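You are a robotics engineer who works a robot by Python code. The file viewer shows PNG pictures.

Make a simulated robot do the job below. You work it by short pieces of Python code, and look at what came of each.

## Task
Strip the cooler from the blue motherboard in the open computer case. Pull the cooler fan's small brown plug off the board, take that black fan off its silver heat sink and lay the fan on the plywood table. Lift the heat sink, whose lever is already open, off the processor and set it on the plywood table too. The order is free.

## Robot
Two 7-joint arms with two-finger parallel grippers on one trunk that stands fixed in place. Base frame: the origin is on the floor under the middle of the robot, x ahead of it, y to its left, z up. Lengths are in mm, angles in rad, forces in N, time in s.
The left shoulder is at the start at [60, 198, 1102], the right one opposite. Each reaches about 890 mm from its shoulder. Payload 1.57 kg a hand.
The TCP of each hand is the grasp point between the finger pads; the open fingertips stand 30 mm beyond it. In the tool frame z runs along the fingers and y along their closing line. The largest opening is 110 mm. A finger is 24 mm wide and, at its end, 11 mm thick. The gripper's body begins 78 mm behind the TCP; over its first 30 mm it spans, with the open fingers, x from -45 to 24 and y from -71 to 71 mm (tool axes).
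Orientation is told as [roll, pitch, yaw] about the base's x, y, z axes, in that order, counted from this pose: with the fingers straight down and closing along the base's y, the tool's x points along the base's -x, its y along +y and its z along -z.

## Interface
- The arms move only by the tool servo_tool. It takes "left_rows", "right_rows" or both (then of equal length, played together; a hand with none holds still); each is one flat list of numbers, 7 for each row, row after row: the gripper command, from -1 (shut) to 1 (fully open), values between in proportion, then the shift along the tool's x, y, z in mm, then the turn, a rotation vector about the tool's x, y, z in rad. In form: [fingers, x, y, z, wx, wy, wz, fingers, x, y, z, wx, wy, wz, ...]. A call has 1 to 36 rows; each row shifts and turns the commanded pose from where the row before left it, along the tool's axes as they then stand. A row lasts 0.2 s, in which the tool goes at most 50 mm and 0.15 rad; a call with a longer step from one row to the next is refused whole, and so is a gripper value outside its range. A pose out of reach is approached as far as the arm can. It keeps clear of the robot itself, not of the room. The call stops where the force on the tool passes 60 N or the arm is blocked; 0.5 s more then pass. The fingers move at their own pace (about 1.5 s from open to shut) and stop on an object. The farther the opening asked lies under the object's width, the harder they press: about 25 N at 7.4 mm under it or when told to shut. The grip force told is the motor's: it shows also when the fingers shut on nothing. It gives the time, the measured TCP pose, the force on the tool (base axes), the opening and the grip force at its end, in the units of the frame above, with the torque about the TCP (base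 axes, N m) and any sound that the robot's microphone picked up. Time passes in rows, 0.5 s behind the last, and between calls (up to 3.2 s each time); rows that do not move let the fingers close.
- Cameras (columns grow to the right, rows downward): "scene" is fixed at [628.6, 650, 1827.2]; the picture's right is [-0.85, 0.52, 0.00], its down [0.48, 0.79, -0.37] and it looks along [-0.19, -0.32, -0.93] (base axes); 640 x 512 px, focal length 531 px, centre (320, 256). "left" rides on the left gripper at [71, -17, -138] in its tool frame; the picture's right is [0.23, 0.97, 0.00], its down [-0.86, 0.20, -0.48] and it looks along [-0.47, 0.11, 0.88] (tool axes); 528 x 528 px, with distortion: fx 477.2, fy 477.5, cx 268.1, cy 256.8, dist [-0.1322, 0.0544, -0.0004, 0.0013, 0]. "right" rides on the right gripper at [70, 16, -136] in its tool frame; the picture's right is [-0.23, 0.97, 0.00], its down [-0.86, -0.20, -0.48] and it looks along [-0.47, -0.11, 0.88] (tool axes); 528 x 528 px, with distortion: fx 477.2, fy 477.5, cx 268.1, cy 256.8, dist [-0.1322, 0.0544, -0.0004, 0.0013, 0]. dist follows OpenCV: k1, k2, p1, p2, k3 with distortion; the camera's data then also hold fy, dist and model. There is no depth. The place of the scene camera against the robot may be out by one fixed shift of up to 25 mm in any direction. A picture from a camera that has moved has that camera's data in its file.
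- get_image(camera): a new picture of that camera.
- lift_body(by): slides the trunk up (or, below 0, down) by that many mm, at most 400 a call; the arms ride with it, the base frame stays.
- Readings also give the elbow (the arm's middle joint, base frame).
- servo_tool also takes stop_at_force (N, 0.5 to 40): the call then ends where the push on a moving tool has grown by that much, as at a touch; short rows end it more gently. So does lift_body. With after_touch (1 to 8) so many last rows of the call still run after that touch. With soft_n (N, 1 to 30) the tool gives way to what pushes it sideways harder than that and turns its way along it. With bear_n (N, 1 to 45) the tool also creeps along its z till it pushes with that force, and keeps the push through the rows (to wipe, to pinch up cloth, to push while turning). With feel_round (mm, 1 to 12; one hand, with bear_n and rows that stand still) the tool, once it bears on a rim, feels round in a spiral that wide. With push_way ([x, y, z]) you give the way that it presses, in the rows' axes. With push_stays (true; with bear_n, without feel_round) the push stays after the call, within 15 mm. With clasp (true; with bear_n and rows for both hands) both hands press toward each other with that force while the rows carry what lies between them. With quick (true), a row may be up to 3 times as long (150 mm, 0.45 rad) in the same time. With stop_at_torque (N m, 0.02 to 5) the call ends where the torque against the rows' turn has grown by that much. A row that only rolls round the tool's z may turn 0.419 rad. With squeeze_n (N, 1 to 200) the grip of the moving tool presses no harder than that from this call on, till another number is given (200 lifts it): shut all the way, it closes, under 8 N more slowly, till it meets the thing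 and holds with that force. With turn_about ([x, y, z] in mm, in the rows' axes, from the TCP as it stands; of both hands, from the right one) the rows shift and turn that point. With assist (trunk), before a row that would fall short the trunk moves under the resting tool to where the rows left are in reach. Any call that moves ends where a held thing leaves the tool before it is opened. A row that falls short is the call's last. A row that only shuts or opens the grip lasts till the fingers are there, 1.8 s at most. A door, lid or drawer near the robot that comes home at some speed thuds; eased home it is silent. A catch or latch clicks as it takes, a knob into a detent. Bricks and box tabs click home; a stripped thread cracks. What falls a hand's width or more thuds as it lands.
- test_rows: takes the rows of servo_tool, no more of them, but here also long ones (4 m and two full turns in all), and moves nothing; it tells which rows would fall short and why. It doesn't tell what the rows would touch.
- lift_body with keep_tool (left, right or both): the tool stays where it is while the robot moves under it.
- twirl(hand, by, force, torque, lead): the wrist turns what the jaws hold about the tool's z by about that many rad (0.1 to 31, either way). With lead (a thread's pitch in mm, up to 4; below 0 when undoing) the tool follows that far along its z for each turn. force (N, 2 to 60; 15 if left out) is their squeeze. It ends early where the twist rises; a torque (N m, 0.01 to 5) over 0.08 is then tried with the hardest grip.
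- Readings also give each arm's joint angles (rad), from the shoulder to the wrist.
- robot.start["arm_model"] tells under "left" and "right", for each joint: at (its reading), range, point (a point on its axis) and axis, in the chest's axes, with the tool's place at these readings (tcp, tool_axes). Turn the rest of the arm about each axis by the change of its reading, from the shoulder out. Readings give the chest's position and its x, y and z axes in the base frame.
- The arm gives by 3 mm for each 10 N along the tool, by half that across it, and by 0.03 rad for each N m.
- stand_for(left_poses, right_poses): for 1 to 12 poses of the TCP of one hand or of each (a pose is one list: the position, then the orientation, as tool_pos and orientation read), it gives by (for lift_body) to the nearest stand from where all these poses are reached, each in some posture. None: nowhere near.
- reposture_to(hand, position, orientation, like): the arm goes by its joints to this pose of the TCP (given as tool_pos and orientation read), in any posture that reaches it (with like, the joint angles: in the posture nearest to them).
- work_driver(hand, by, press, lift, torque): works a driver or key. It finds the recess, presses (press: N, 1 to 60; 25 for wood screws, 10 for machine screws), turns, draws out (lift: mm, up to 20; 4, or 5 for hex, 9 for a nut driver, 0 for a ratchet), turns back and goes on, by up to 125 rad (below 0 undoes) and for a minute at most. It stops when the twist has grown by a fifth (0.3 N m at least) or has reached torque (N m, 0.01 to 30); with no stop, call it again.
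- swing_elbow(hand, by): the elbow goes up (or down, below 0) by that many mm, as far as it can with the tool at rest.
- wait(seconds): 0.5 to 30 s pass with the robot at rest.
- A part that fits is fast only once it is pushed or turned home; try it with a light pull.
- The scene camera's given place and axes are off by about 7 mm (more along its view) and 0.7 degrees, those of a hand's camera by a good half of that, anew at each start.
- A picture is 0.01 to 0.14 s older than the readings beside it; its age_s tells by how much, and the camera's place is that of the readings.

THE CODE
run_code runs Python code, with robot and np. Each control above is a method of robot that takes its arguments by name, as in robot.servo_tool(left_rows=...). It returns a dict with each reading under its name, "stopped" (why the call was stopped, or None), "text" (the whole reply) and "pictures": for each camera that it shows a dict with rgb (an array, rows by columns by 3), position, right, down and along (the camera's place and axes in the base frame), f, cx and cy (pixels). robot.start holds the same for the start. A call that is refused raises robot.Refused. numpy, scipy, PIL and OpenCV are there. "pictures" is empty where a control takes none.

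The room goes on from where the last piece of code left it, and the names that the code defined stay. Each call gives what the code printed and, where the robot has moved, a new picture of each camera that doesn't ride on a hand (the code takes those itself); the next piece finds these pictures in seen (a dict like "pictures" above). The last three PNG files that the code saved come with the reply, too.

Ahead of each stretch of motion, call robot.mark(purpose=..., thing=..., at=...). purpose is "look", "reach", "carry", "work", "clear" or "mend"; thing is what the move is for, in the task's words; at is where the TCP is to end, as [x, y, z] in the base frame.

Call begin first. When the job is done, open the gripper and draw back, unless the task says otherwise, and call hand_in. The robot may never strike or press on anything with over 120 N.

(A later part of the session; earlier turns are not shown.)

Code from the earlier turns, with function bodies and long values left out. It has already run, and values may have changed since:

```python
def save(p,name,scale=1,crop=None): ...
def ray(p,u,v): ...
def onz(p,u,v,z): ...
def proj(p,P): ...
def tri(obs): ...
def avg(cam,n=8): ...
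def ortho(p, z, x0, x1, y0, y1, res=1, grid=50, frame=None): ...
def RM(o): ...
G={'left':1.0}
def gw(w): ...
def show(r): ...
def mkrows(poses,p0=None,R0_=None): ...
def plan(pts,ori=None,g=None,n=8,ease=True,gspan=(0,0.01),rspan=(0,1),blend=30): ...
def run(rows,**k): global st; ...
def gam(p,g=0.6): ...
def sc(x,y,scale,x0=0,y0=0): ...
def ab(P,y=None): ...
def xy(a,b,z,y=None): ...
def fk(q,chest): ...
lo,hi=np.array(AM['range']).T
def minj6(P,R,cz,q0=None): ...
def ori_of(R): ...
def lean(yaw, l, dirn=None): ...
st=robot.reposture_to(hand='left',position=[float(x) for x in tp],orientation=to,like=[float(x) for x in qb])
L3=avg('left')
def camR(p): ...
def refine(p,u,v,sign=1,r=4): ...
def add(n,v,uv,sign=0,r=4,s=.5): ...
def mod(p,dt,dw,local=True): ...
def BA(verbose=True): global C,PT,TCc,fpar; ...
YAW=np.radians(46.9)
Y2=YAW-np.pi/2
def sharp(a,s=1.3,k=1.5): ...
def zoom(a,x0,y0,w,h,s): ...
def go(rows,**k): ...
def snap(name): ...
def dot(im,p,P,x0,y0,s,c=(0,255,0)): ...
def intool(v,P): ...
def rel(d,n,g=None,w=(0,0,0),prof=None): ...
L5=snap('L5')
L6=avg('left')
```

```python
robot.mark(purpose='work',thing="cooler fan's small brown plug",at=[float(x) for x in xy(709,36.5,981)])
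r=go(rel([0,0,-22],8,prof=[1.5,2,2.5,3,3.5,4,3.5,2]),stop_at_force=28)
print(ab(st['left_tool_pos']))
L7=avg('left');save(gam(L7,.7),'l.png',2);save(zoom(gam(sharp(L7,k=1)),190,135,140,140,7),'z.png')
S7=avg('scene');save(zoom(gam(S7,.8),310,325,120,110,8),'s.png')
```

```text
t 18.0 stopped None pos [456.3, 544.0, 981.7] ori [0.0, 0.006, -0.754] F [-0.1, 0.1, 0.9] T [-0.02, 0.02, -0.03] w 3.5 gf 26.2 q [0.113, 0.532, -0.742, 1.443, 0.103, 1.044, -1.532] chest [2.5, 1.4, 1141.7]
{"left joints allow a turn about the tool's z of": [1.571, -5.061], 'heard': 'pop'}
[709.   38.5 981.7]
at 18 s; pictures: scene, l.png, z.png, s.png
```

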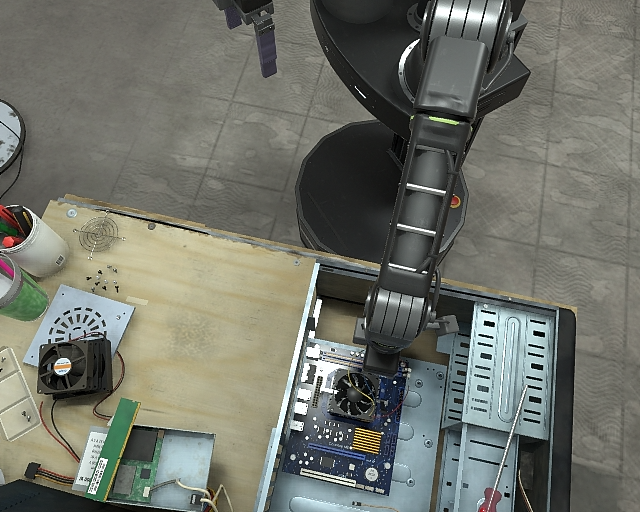

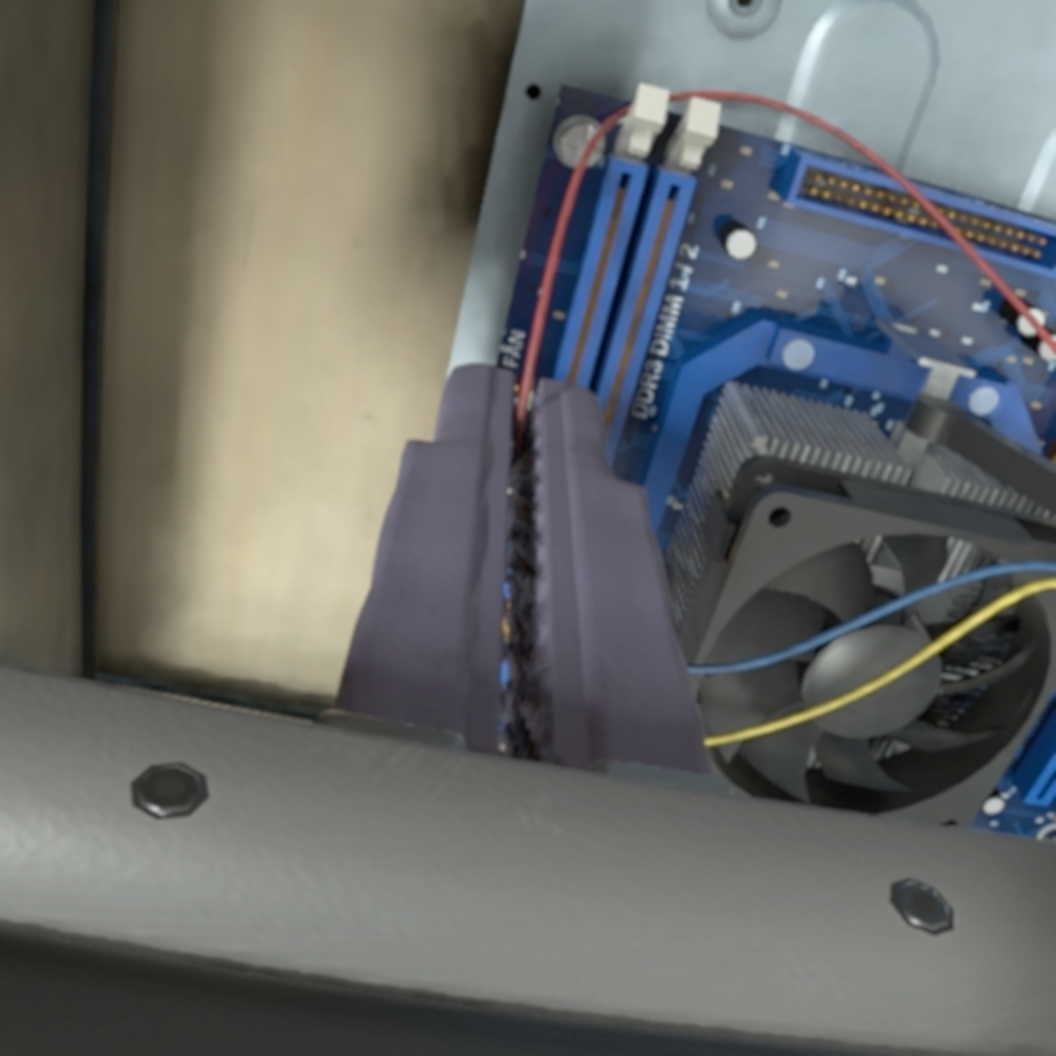

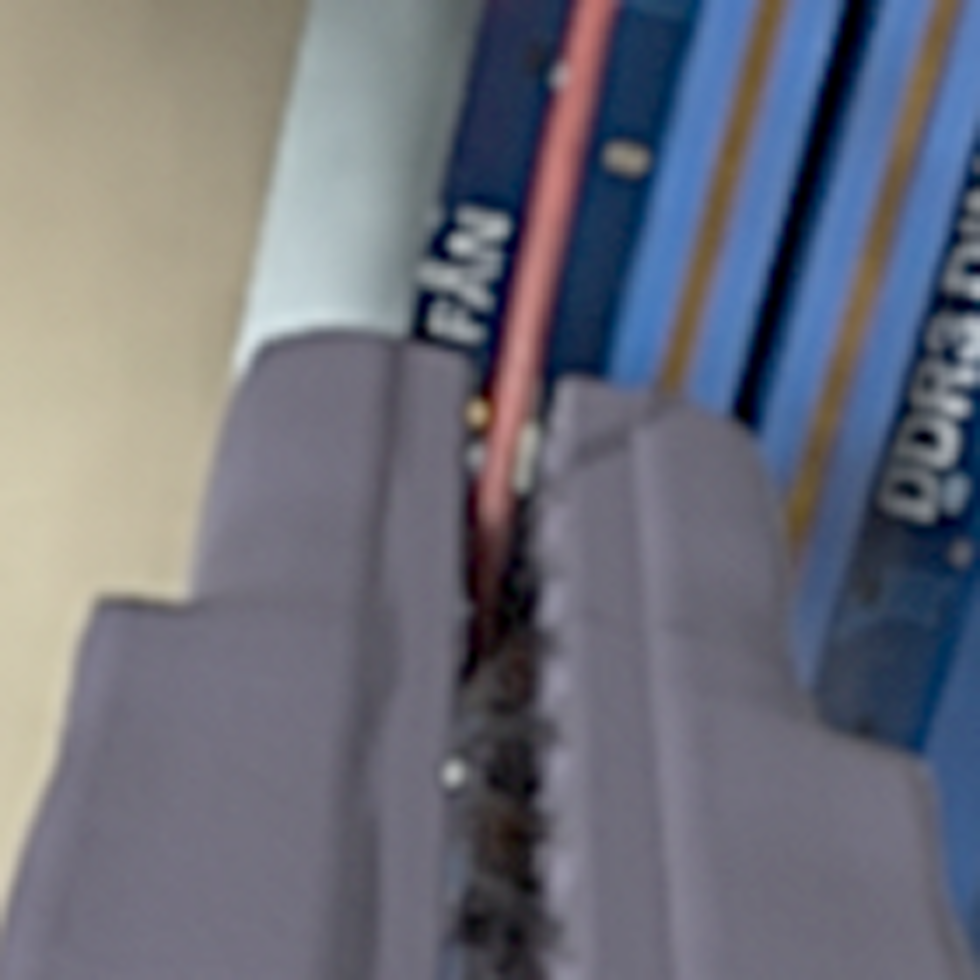

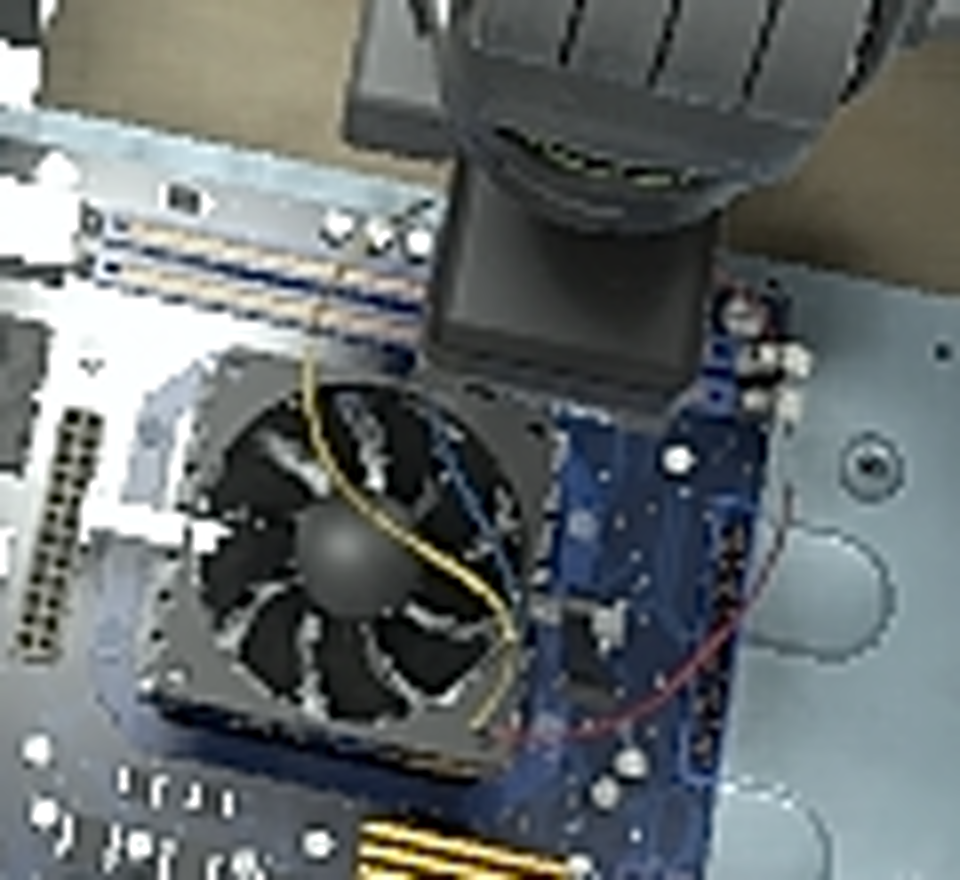

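```python
for p in [(784,14.8,1028),(784,14.8,1012),(784,12,998)]:
    print(p,np.round(minj6(xy(*p),RM([0,0,Y2]),1141.6,np.array(st['left_joint angles']))[0],3).tolist())
robot.mark(purpose='carry',thing="cooler fan's small brown plug",at=[float(x) for x in xy(784,14.8,1012)])
go(plan([xy(714,37,1030),xy(760,22,1029),xy(784,14.8,1020)],[0,0,Y2],n=9,blend=25))
print(ab(st['left_tool_pos']))
L8=snap('L8');save(gam(L8,.7),'l.png',2.5)
```

```text
(784, 14.8, 1028) [0.41, 0.734, -0.406, 0.845, -0.0, 1.377, -1.441]
(784, 14.8, 1012) [0.416, 0.743, -0.402, 0.877, -0.0, 1.336, -1.441]
(784, 12, 998) [0.418, 0.756, -0.398, 0.896, -0.0, 1.304, -1.436]
t 20.3 stopped None pos [527.4, 581.8, 1020.9] ori [0.002, -0.005, -0.755] F [0.0, 0.4, 0.2] T [-0.01, -0.02, 0.01] w 3.5 gf 25.1 q [0.298, 0.768, -0.66, 0.876, 0.195, 1.358, -1.522] chest [2.7, 1.5, 1141.7]
{"left joints allow a turn about the tool's z of": [1.571, -4.538]}
[ 785.2   12.4 1020.9]
at 20 s; pictures: scene, l.png
```

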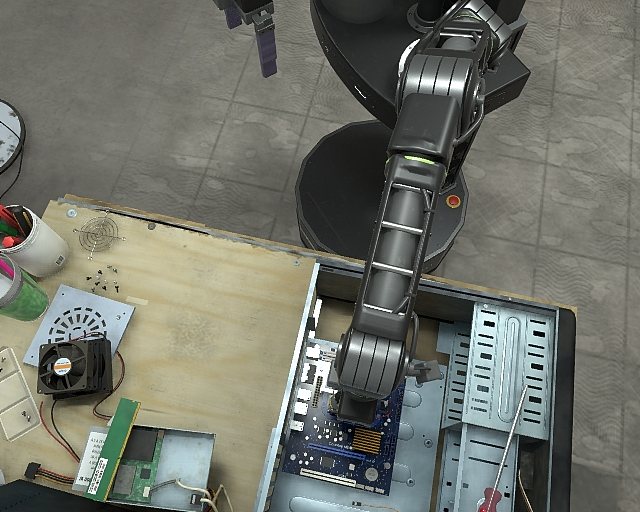

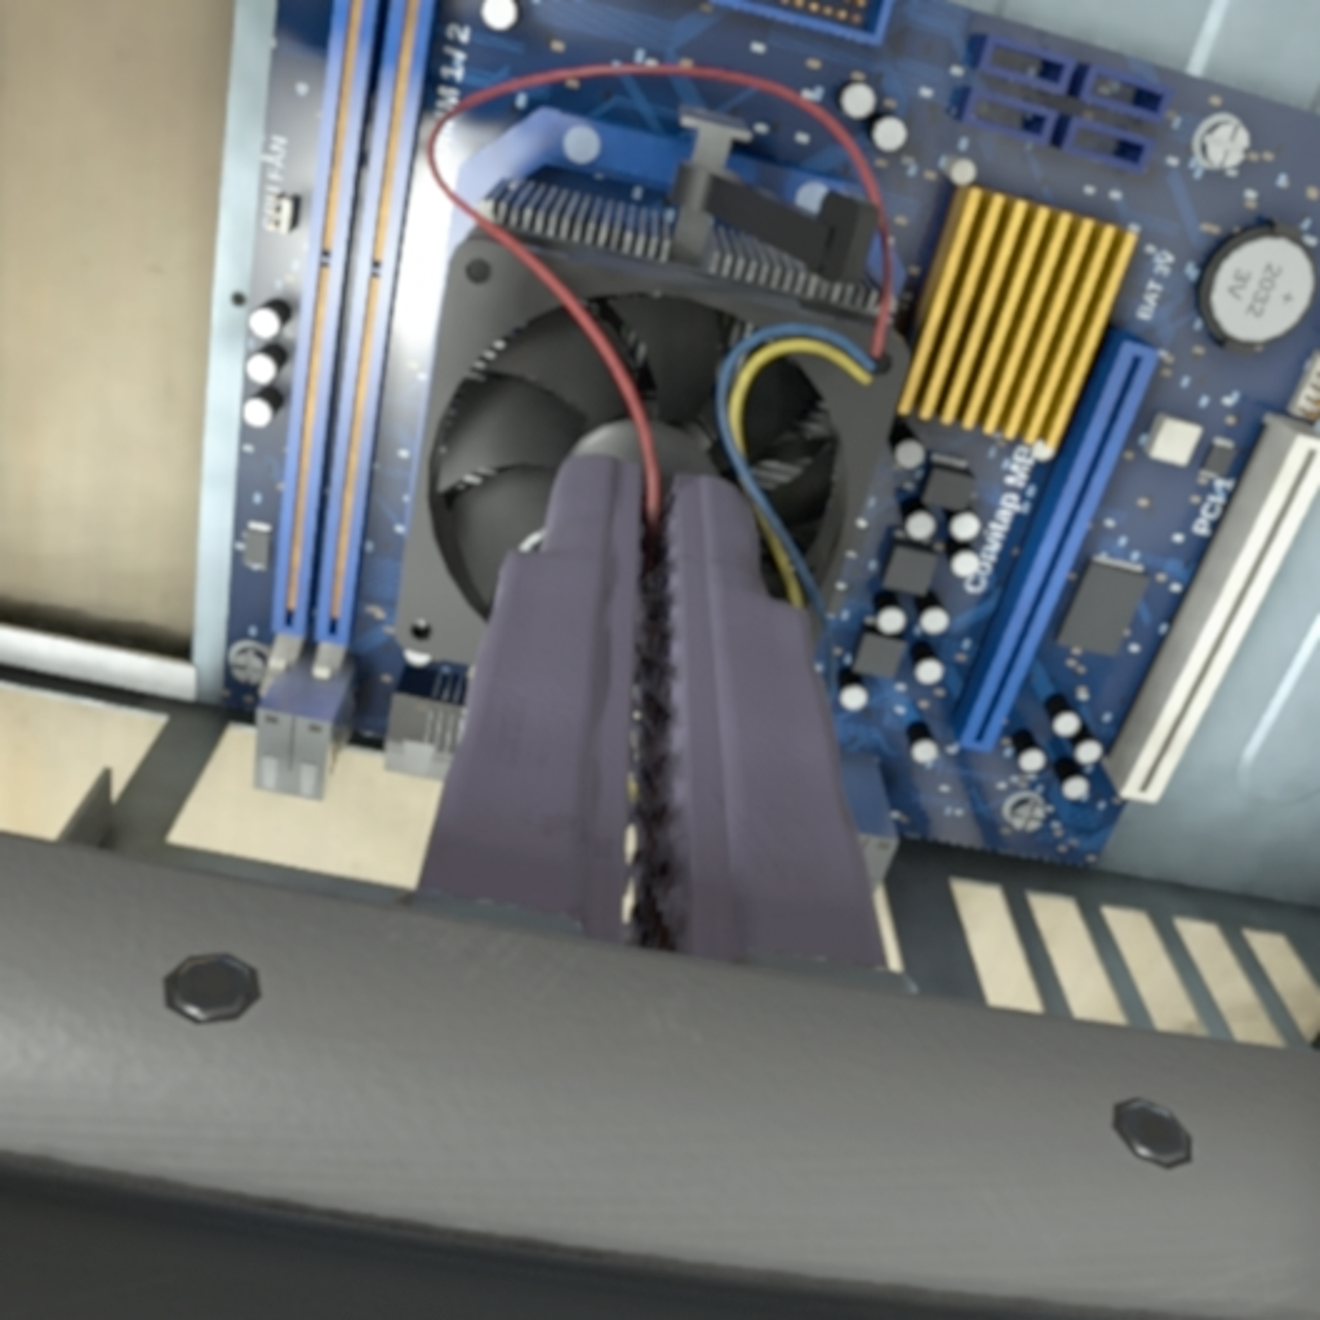

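```python
for nm,a,sg,r_ in [('cap1',(258,411),1,7),('cap2',(261,369),1,7),('hole2',(238,299),-1,4),('fanhole1',(478,269),-1,6),('fanhole2',(421,631),0,6),('pin',(580,145),1,9),('pin2',(961,171),1,6)]:
    add(nm,'L8',sc(*a,2.5),sg,r_)
BA(False)
for n in ('fanhole1','fanhole2','fanhole3'):print(n,ab(PT[n]),intool('L8',PT[n]))
fc=(PT['fanhole1']+PT['fanhole3'])/2;print(ab(fc),intool('L8',fc))
save(np.hstack([ortho(C[v],978,730,840,-50,85,.2,10,((0,0),YAW)) for v in ('L8','L3','L1')]),'o.png')
save(zoom(gam(sharp(L5,k=1)),340,190,188,170,6),'z.png')
```

```text
cost 21.623379985514728 105 mount [ 3.6 -0.6  4.7] [-0.8  7.4  4. ] scene [ -2.1 -10.2 -17.9] [-1.1 -2.1  1.2] finger [ 1.3 -0.5 -2.2]
L0 [ 0.1 -0.   0. ] [0.1 0.7 0.1]
L1 [-0.1  0.2  0.3] [-0.8  0.1 -0.2]
L3 [ 0.4  0.  -0.5] [0.1 1.  1.2]
L4 [-1.   0.3  0.4] [-0.7 -1.8 -0.8]
L5 [-0.2 -0.   0. ] [ 0.6 -0.   0.2]
L8 [ 0.4 -0.3 -0. ] [-0.1  0.4  0. ]
finger res [ 0.5 -0.2 -0.4  0.3 -0.9  0.2  0.3 -0.5  0.5 -0.1  1.2 -0.4]
fanhole1 [753.9  42.8 978.3] [ 30.4 -31.2  42.3]
fanhole2 [753.6 -18.1 978.5] [-30.5 -31.4  42.2]
fanhole3 [814.5 -18.3 978.8] [-30.7  29.4  42.1]
[784.2  12.3 978.5] [-0.1 -0.9 42.2]
at 20 s; pictures: o.png, z.png
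```

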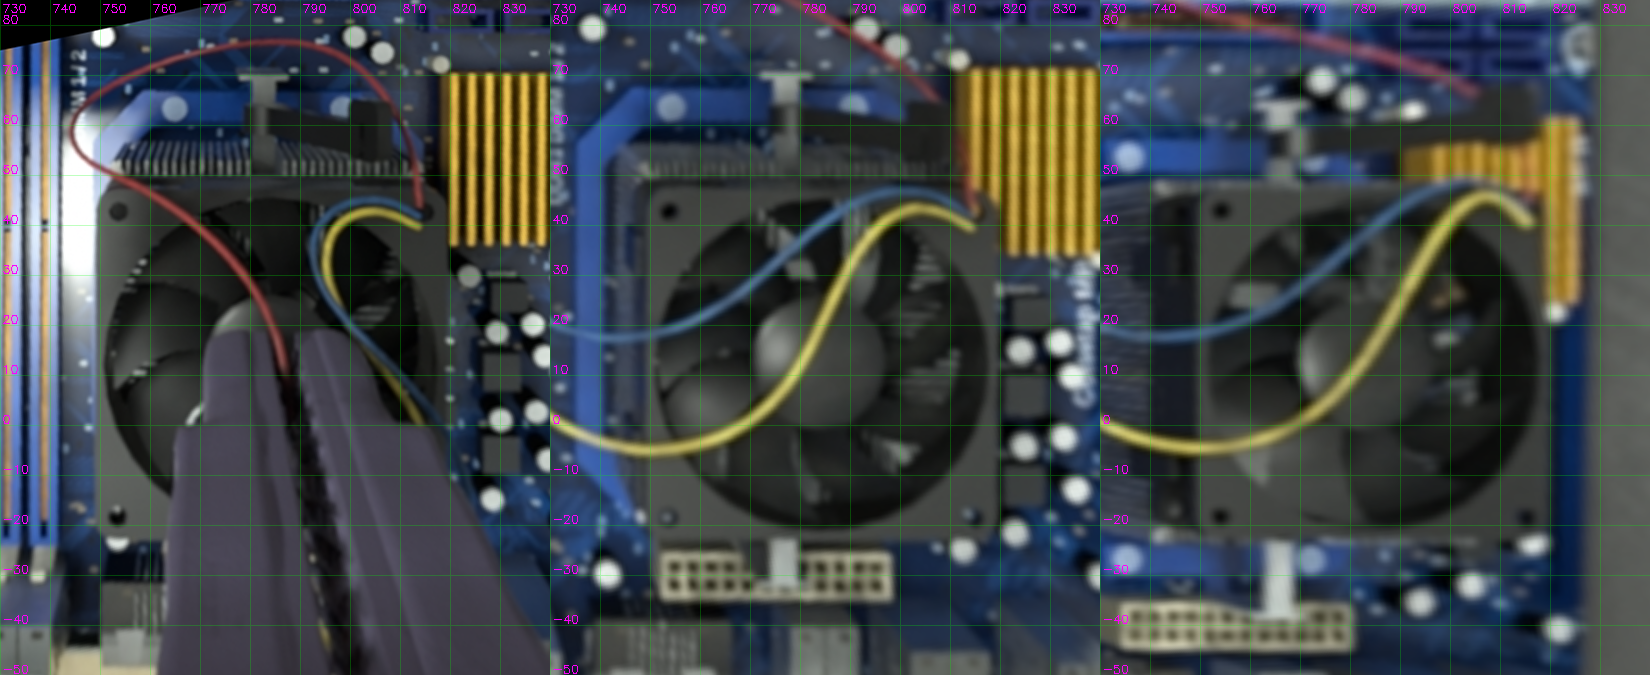

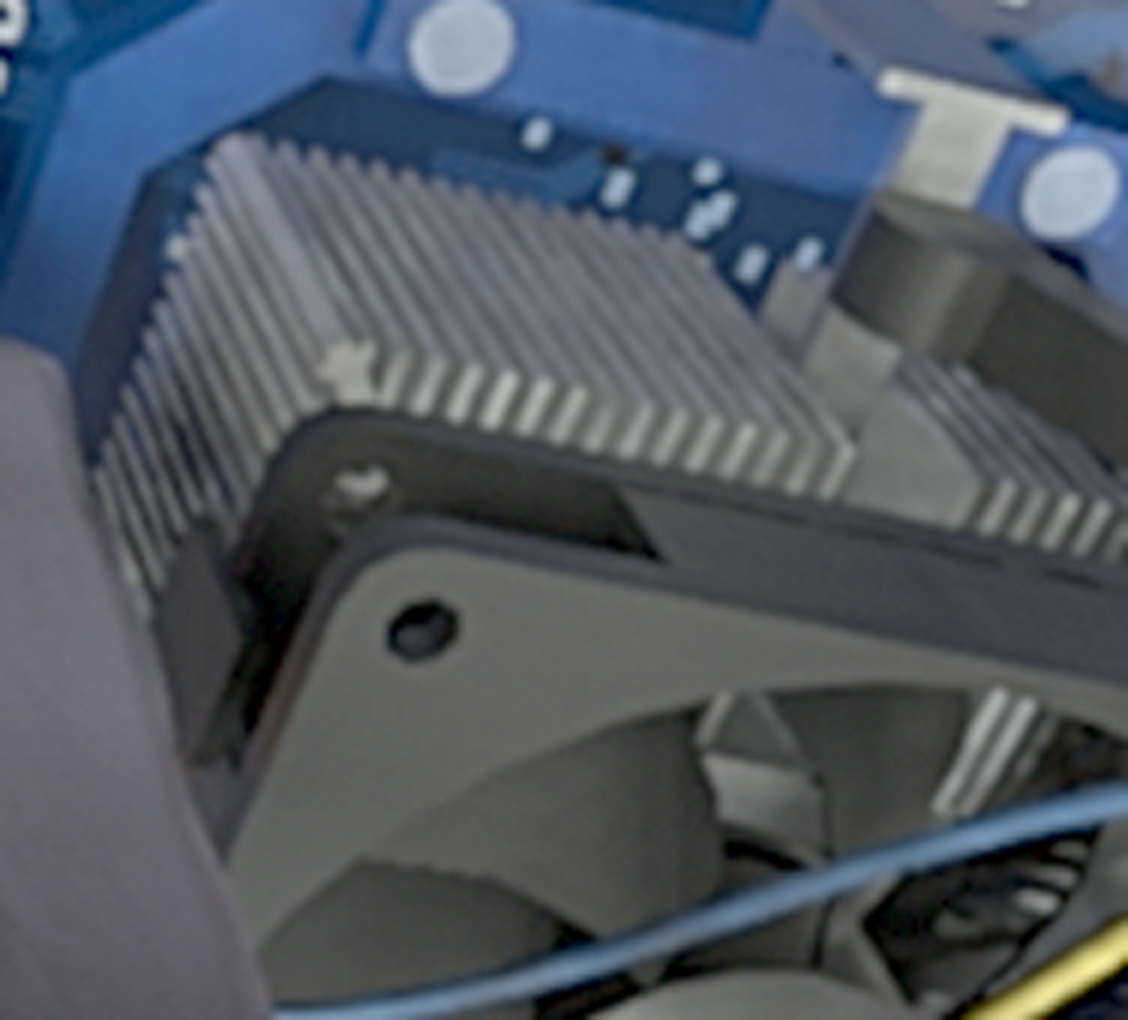

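```python
r=go(rel([2.2,-.8,4.5],2,prof=[1,1])+rel([0,0,5.4],6,prof=[1]*6),stop_at_force=2)
print(ab(st['left_tool_pos']))
```

```text
t 22.0 stopped None pos [523.9, 581.3, 1012.1] ori [0.004, -0.005, -0.755] F [0.5, 0.2, 2.0] T [0.01, -0.02, 0.02] w 3.5 gf 25.0 q [0.297, 0.761, -0.658, 0.913, 0.194, 1.326, -1.529] chest [2.7, 1.4, 1141.7]
{"left joints allow a turn about the tool's z of": [1.571, -4.712]}
[ 782.4   14.7 1012.1]
at 22 s; pictures: scene
```

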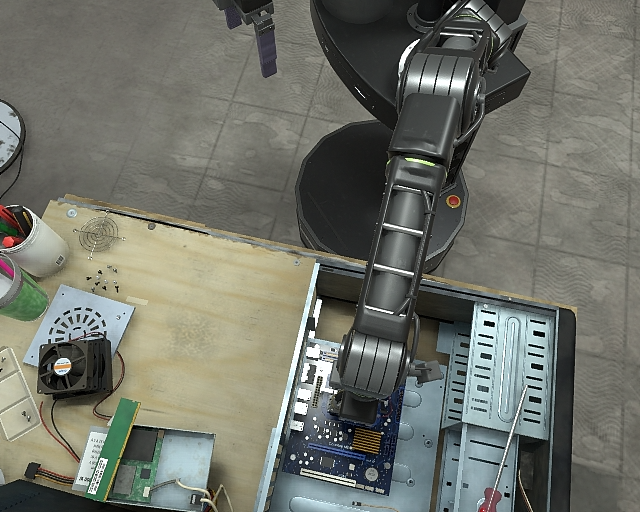

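```python
robot.mark(purpose='clear',thing="cooler fan's small brown plug",at=[float(x) for x in st['left_tool_pos']])
r=go([gw(12),0,0,0,0,0,0, gw(88),0,0,0,0,0,0])
L9=snap('L9');save(gam(L9,.7),'l.png',2.5)
```

```text
t 24.2 stopped None pos [525.3, 580.0, 1009.8] ori [0.004, -0.003, -0.755] F [0.3, 0.0, 0.7] T [0.03, 0.0, 0.0] w 88.0 gf 0.0 q [0.295, 0.763, -0.658, 0.916, 0.19, 1.323, -1.525] chest [2.8, 1.5, 1141.7]
{'left_mean force': [-0.03, -0.07, 0.3], 'right_mean force': [0.0, 0.18, -0.09], "left joints allow a turn about the tool's z of": [1.571, -4.712]}
at 24 s; pictures: scene, l.png
```

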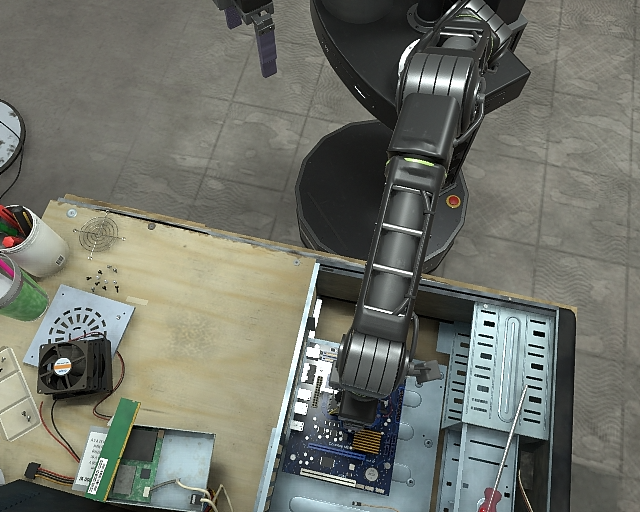

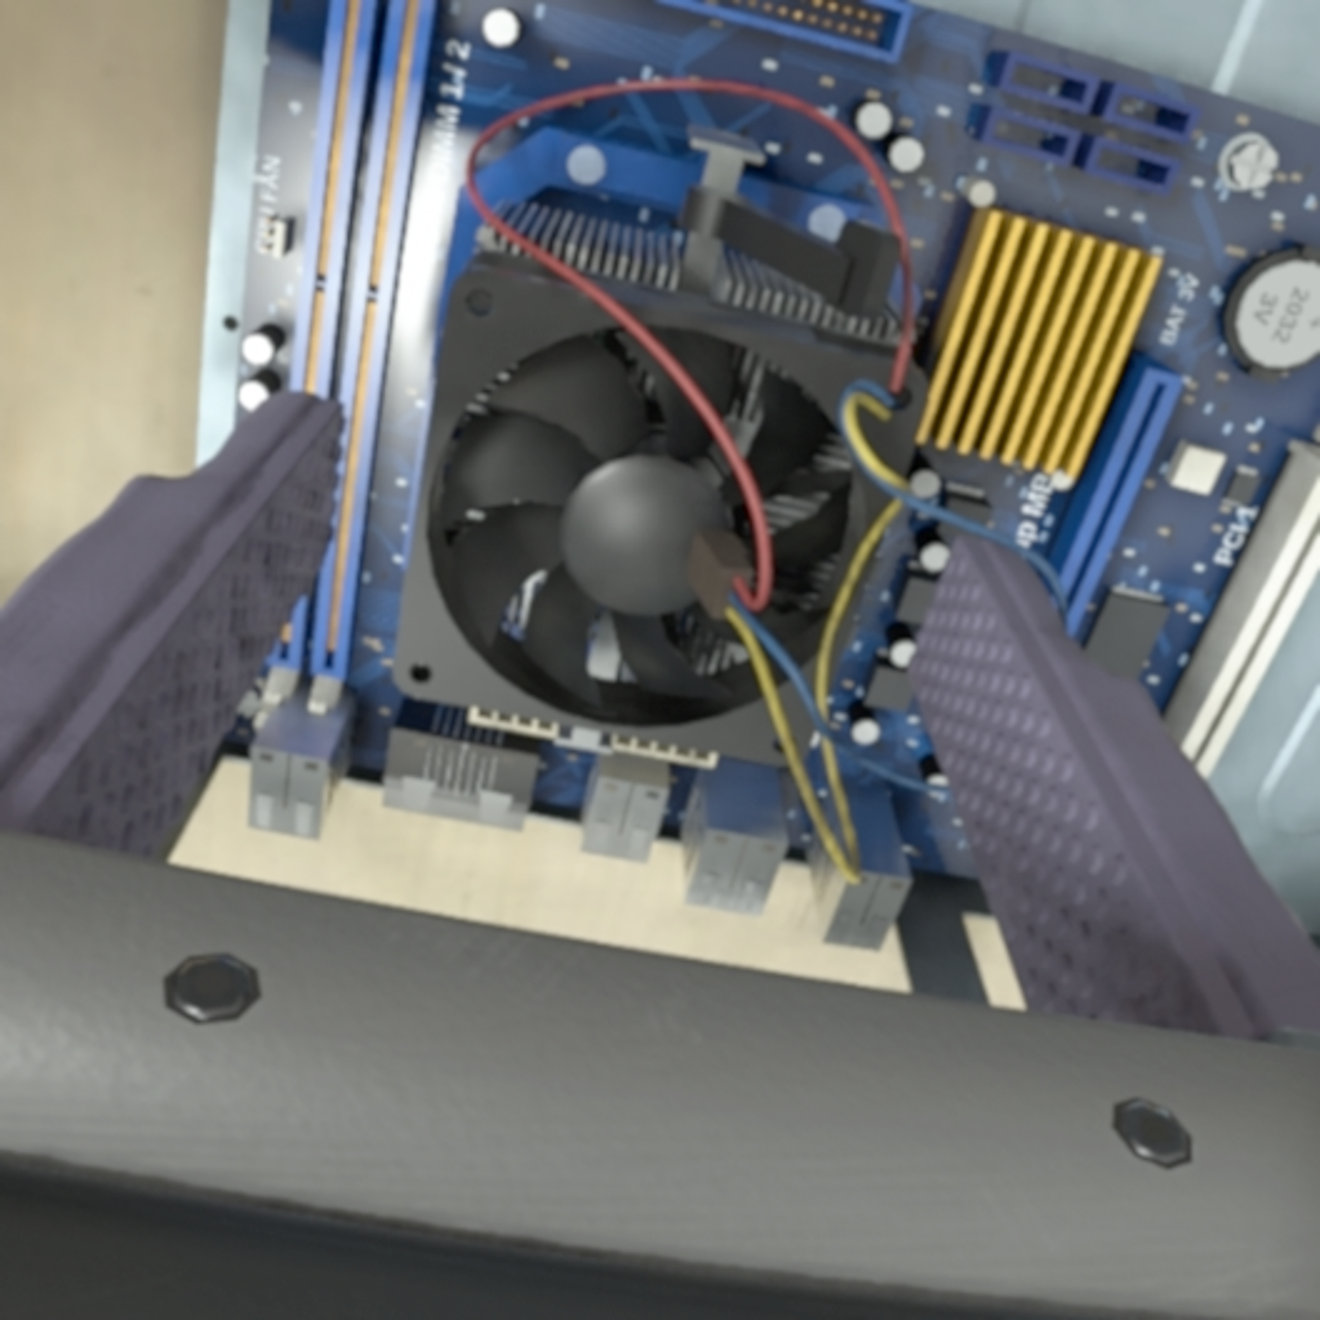

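```python
L9b=avg('left')
save(np.hstack([zoom(gam(sharp(p,k=1)),215,170,110,110,7) for p in (L9,L9b)]),'z.png')
for nm,a,sg,r_ in [('cap r',(500,27),1,9),('hole2',(231,323),-1,4),('fanhole1',(479,301),0,6),('fanhole2',(420,674),-1,6),('pin',(586,164),1,9),('pin2',(981,192),1,6)]:
    add(nm,'L9',sc(*a,2.5),sg,r_)
BA(False)
for n in ('fanhole1','fanhole2','fanhole3'):print(n,ab(PT[n]),intool('L9',PT[n]))
fc=(PT['fanhole1']+PT['fanhole3'])/2;print(ab(fc),intool('L9',fc))
save(ortho(C['S'],902,500,950,-500,-50,.5,50,((0,0),YAW)),'o.png')
```

```text
cost 23.50474174944843 117 mount [ 3.5 -0.5  4.8] [-0.4  7.7  3.5] scene [ -1.4 -10.4 -17.1] [-1.4 -2.6  0.6] finger [ 1.3 -0.5 -2.3]
L0 [ 0.1 -0.   0. ] [0.1 0.7 0.1]
L1 [-0.   0.2  0.3] [-0.8  0.2 -0.2]
L3 [ 0.4 -0.1 -0.4] [0.3 0.9 1. ]
L4 [-1.1  0.2  0.3] [-0.5 -1.9 -0.9]
L5 [-0.3 -0.1 -0.1] [ 0.8 -0.2  0.1]
L8 [ 0.2 -0.5 -0.1] [ 0.   0.5 -0.1]
L9 [0.4 0.6 0.2] [-0.7  0.2  0.3]
finger res [ 0.5 -0.3 -0.5  0.1 -0.9  0.3  0.3 -0.4  0.5 -0.1  1.1 -0.4]
fanhole1 [753.6  43.1 978.5] [ 28.5 -29.5  32. ]
fanhole2 [753.5 -17.8 978.7] [-32.3 -29.5  31.9]
fanhole3 [814.3 -18.  978.8] [-32.5  31.3  32. ]
[783.9  12.5 978.7] [-2.   0.9 32. ]
at 24 s; pictures: z.png, o.png
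```

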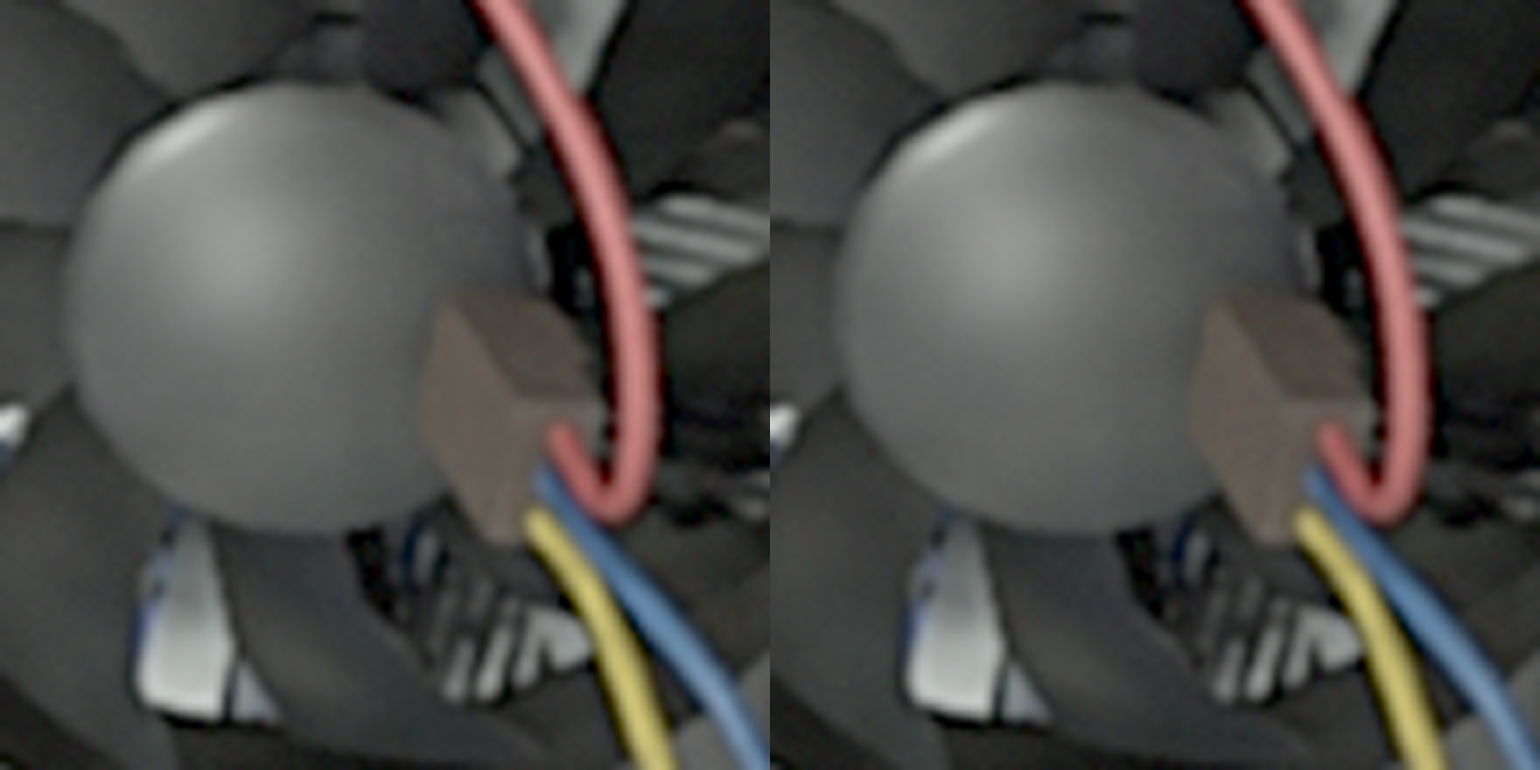

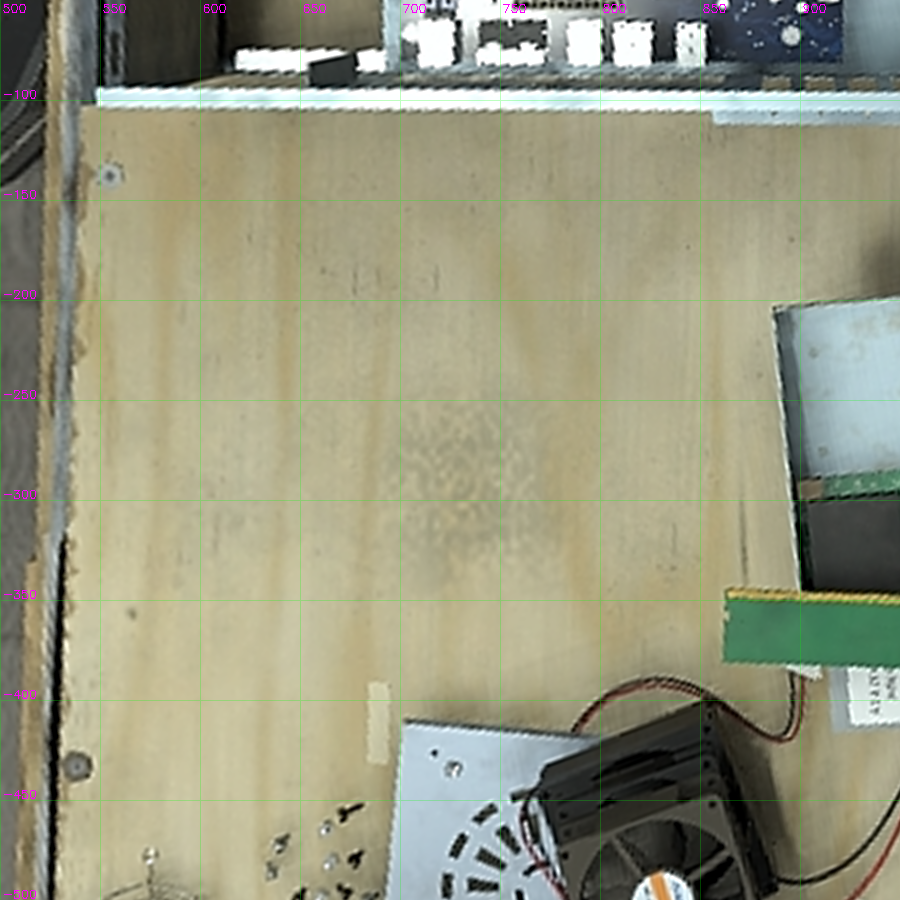

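```python
robot.mark(purpose='reach',thing="black fan",at=[float(x) for x in xy(784,12.5,996.5)])
r=go(rel([-2,.9,14],4),stop_at_force=4)
print(ab(st['left_tool_pos']))
assert r['stopped'] is None
r=go([-1,0,0,0,0,0,0]*2)
L10=avg('left');save(gam(L10,.7),'l.png',2)
```

```text
t 25.4 stopped None pos [523.8, 581.6, 997.0] ori [0.004, -0.001, -0.755] F [-0.1, 0.5, -0.1] T [0.0, -0.03, 0.0] w 88.0 gf 0.1 q [0.305, 0.782, -0.649, 0.922, 0.195, 1.299, -1.527] chest [2.8, 1.5, 1141.7]
{"left joints allow a turn about the tool's z of": [1.571, -4.712]}
[782.6  14.9 997. ]
t 26.9 stopped None pos [524.0, 581.1, 996.5] ori [-0.001, -0.001, -0.753] F [-1.6, -1.8, 1.1] T [-0.02, 0.01, 0.01] w 68.8 gf 24.6 q [0.309, 0.787, -0.648, 0.913, 0.195, 1.306, -1.525] chest [2.7, 1.5, 1141.7]
{'left_mean force': [-0.24, -0.82, 0.07], 'right_mean force': [0.05, -0.14, -0.08], "left joints allow a turn about the tool's z of": [1.571, -4.712]}
at 27 s; pictures: scene, l.png
```

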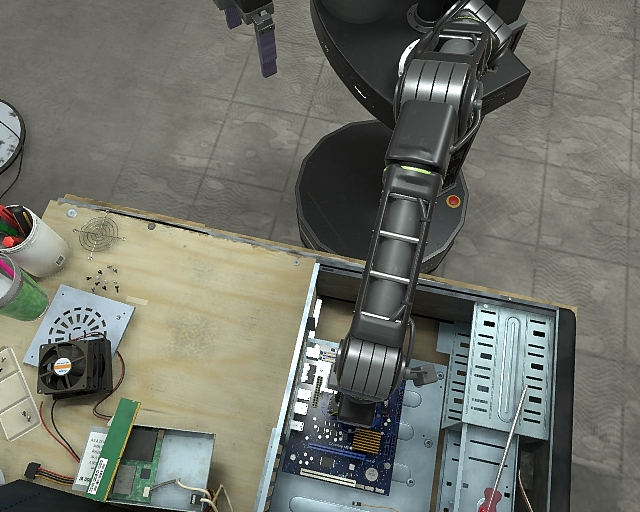

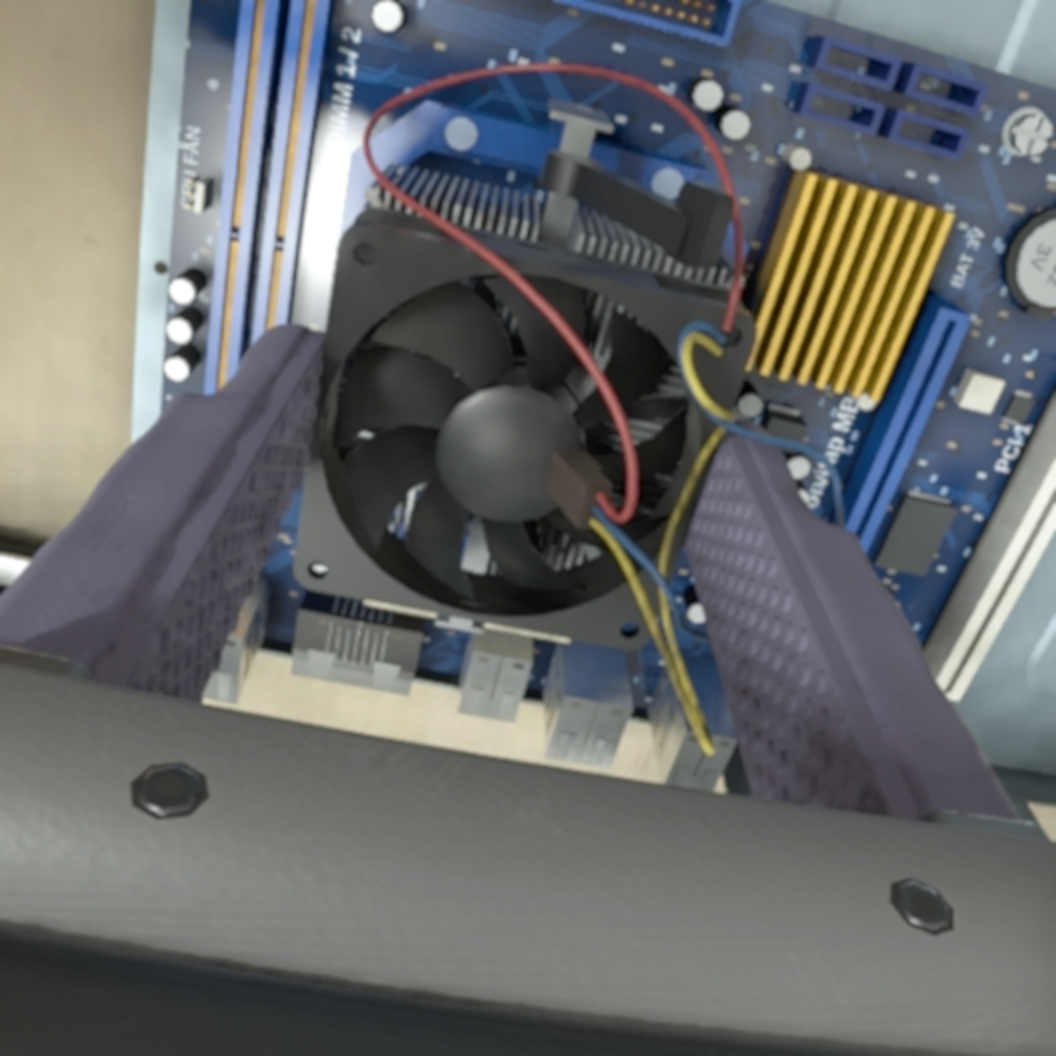

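```python
robot.mark(purpose='work',thing="black fan",at=[float(x) for x in xy(783,14,1018)])
r=go(rel([0,0,-22],8,prof=[1.5,2,2.5,3,3.5,4,3.5,2]),stop_at_force=28)
print(ab(st['left_tool_pos']))
L11=avg('left');save(gam(L11,.7),'l.png',2)
```

```text
t 28.9 stopped None pos [526.2, 583.0, 1018.4] ori [0.001, -0.001, -0.753] F [-0.8, 0.8, 0.5] T [-0.01, 0.0, -0.03] w 68.8 gf 25.3 q [0.305, 0.77, -0.648, 0.878, 0.187, 1.354, -1.52] chest [2.8, 1.5, 1141.7]
{"left joints allow a turn about the tool's z of": [1.571, -4.712], 'heard': 'pop'}
[ 785.2   14.1 1018.4]
at 29 s; pictures: scene, l.png
```

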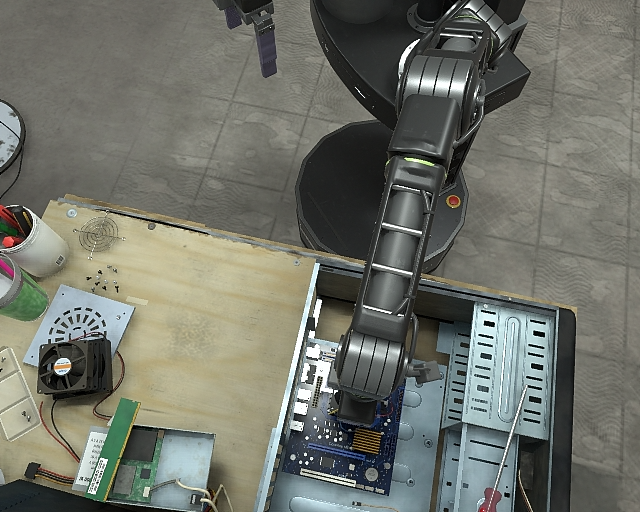

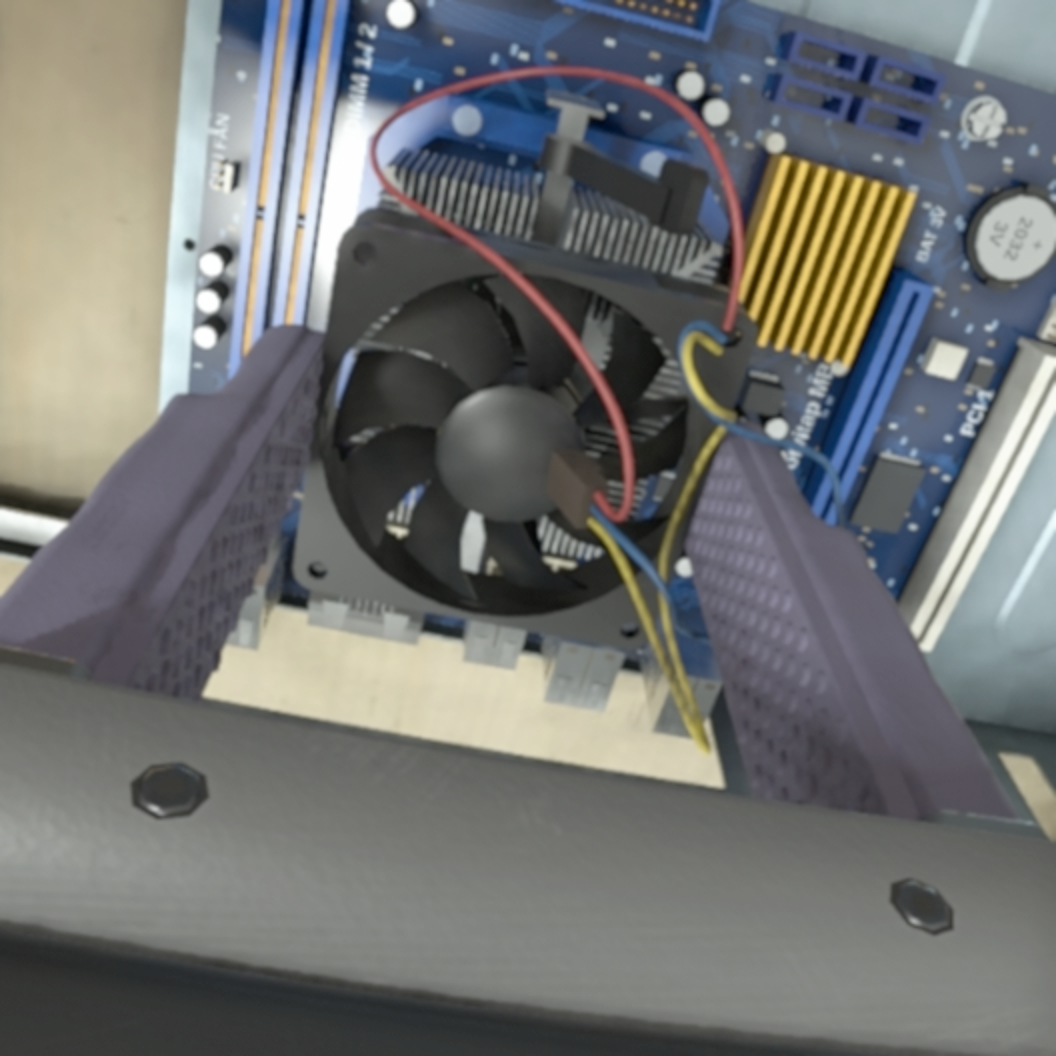

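```python
from scipy.interpolate import PchipInterpolator, CubicSpline
print('camera housing',[L3['R'].T@(onz(C['S'],*sc(*uv,5,320,230),z)-L3['tcp']) for uv,z in [((835,300),1285),((808,218),1285),((835,300),1270)]])
def path(W,n,yaw=None,g=None,gspan=(0,.01),ramp=.25):
    yaw=Y2 if yaw is None else yaw
    p0=ab(st['left_tool_pos']);Rs=RM(st['left_orientation'])
    W=np.array([list(p0)+[W[0]]]+[list(w) for w in W[1:]],float)
    s=np.r_[0,np.cumsum(np.linalg.norm(np.diff(W[:,:3],axis=0),axis=1))]
    f=PchipInterpolator(s/s[-1],W)
    tt=(np.arange(n)+.5)/n;v=np.sin(np.pi/2*np.clip(np.minimum(tt,1-tt)/ramp,0,1));u=np.cumsum(v)/v.sum()
    out=[];g0=G['left'];g1=g0 if g is None else g
    for i,k in enumerate(u):
        a,b,z,l=f(min(k,1));P=xy(a,b,z);d=np.arctan2(P[1]-200,P[0]-60)
        ug=np.clip(((i+1)/n-gspan[0])/(gspan[1]-gspan[0]),0,1)
        out.append((g0+(g1-g0)*ug,P,RM(lean(yaw,l,d))))
    return out
def chk(ps):
    q=np.array(st['left_joint angles'])
    for g,P,R in ps:
        q,e=minj6(P,R,1141.7,np.clip(q,lo+1e-3,hi-1e-3));print(ab(P),'lean %.2f j6 %.2f j4 %.2f j2 %.2f e %.1f'%(np.arccos(-R[2,2]),q[5],q[3],q[1],e))
ps=path([0,(750,14,1075,.08),(690,0,1140,.12),(630,-100,1155,.12),(632,-200,1125,.13),(685,-224,1030,.06),(718,-225,975,.01),(720,-225,952,0)],28)
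chk(ps);rows=mkrows(ps);print(robot.test_rows(left_rows=rows)['text'])
```

```text
camera housing [array([  96.8,  -21. , -149.8]), array([  88.7,  -39. , -151.1]), array([ 100.5,  -28. , -135.3])]
[ 783.9   14.1 1020.9] lean 0.00 j6 1.35 j4 0.87 j2 0.73 e 0.0
[ 779.9   14.1 1028.3] lean 0.02 j6 1.33 j4 0.92 j2 0.70 e 0.0
[ 773.2   14.1 1040.1] lean 0.04 j6 1.30 j4 0.99 j2 0.64 e 0.0
[ 763.8   14.1 1055.2] lean 0.06 j6 1.27 j4 1.08 j2 0.58 e 0.0
[ 751.8   14.  1072.6] lean 0.08 j6 1.24 j4 1.16 j2 0.51 e 0.0
[ 736.8   13.  1092.6] lean 0.09 j6 1.24 j4 1.23 j2 0.45 e 0.0
[ 719.3    9.7 1114.5] lean 0.11 j6 1.24 j4 1.30 j2 0.39 e 0.0
[ 701.8    4.6 1132.5] lean 0.12 j6 1.24 j4 1.36 j2 0.34 e 0.0
[ 686.1   -2.  1141.4] lean 0.12 j6 1.24 j4 1.41 j2 0.32 e 0.0
[ 669.5  -16.5 1146.5] lean 0.12 j6 1.24 j4 1.46 j2 0.31 e 0.0
[ 652.7  -38.5 1150.5] lean 0.12 j6 1.24 j4 1.50 j2 0.31 e 0.0
[ 638.8  -64.3 1153.4] lean 0.12 j6 1.24 j4 1.52 j2 0.32 e 0.0
[ 630.9  -90.1 1154.9] lean 0.12 j6 1.24 j4 1.51 j2 0.34 e 0.0
[ 630.  -114.5 1154.2] lean 0.12 j6 1.25 j4 1.47 j2 0.36 e 0.0
[ 630.3 -142.9 1149.3] lean 0.12 j6 1.25 j4 1.43 j2 0.40 e 0.0
[ 630.8 -170.9 1141.2] lean 0.13 j6 1.24 j4 1.38 j2 0.44 e 0.0
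[ 631.5 -192.6 1131.1] lean 0.13 j6 1.23 j4 1.35 j2 0.48 e 0.0
[ 633.3 -203.7 1119.5] lean 0.13 j6 1.21 j4 1.33 j2 0.51 e 0.0
[ 641.7 -211.5 1101.3] lean 0.12 j6 1.20 j4 1.30 j2 0.55 e 0.0
[ 655.3 -217.8 1078.2] lean 0.10 j6 1.20 j4 1.23 j2 0.62 e 0.0
[ 670.8 -222.  1053.3] lean 0.08 j6 1.21 j4 1.15 j2 0.69 e 0.0
[ 684.9 -224.  1030.1] lean 0.06 j6 1.22 j4 1.07 j2 0.77 e 0.0
[ 699.1 -224.6 1010.2] lean 0.04 j6 1.25 j4 0.97 j2 0.84 e 0.0
[ 711.6 -224.9  992.2] lean 0.02 j6 1.29 j4 0.85 j2 0.92 e 0.0
[ 717.8 -225.   976.3] lean 0.01 j6 1.31 j4 0.79 j2 0.98 e 0.0
[ 719.4 -225.   963.4] lean 0.00 j6 1.30 j4 0.77 j2 1.00 e 0.0
[ 720.  -225.   954.9] lean 0.00 j6 1.29 j4 0.77 j2 1.02 e 0.0
[ 720. -225.  952.] lean 0.00 j6 1.29 j4 0.77 j2 1.02 e 0.0
every row is in reach
at 29 s; pictures: scene
```

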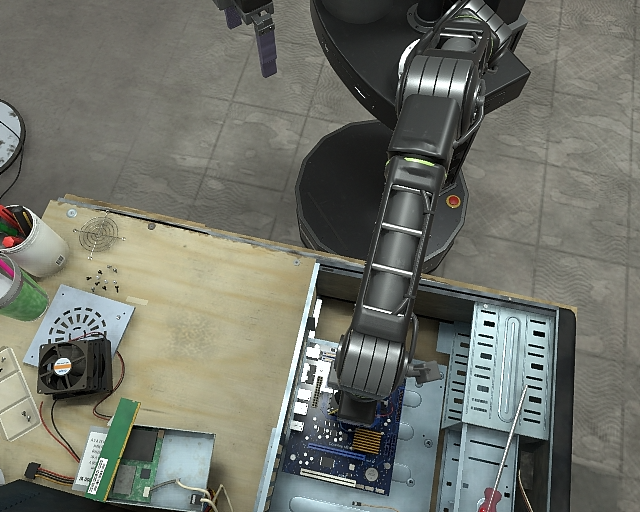

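```python
robot.mark(purpose='carry',thing="black fan",at=[float(x) for x in xy(720,-225,937)])
r=go(rows)
print(ab(st['left_tool_pos']))
L12=avg('left');save(gam(L12,.9),'l.png',2)
S12=avg('scene');save(zoom(gam(S12,.9),305,345,100,95,10),'s.png')
```

```text
t 34.8 stopped None pos [656.8, 369.1, 952.0] ori [0.005, -0.005, -0.746] F [0.2, -0.2, -0.5] T [-0.01, 0.0, 0.0] w 68.8 gf 25.1 q [0.024, 1.014, -0.518, 0.81, 0.106, 1.267, -1.068] chest [2.7, -0.1, 1141.7]
{"left joints allow a turn about the tool's z of": [2.094, -4.189]}
[ 718.3 -227.4  952. ]
at 35 s; pictures: scene, l.png, s.png
```

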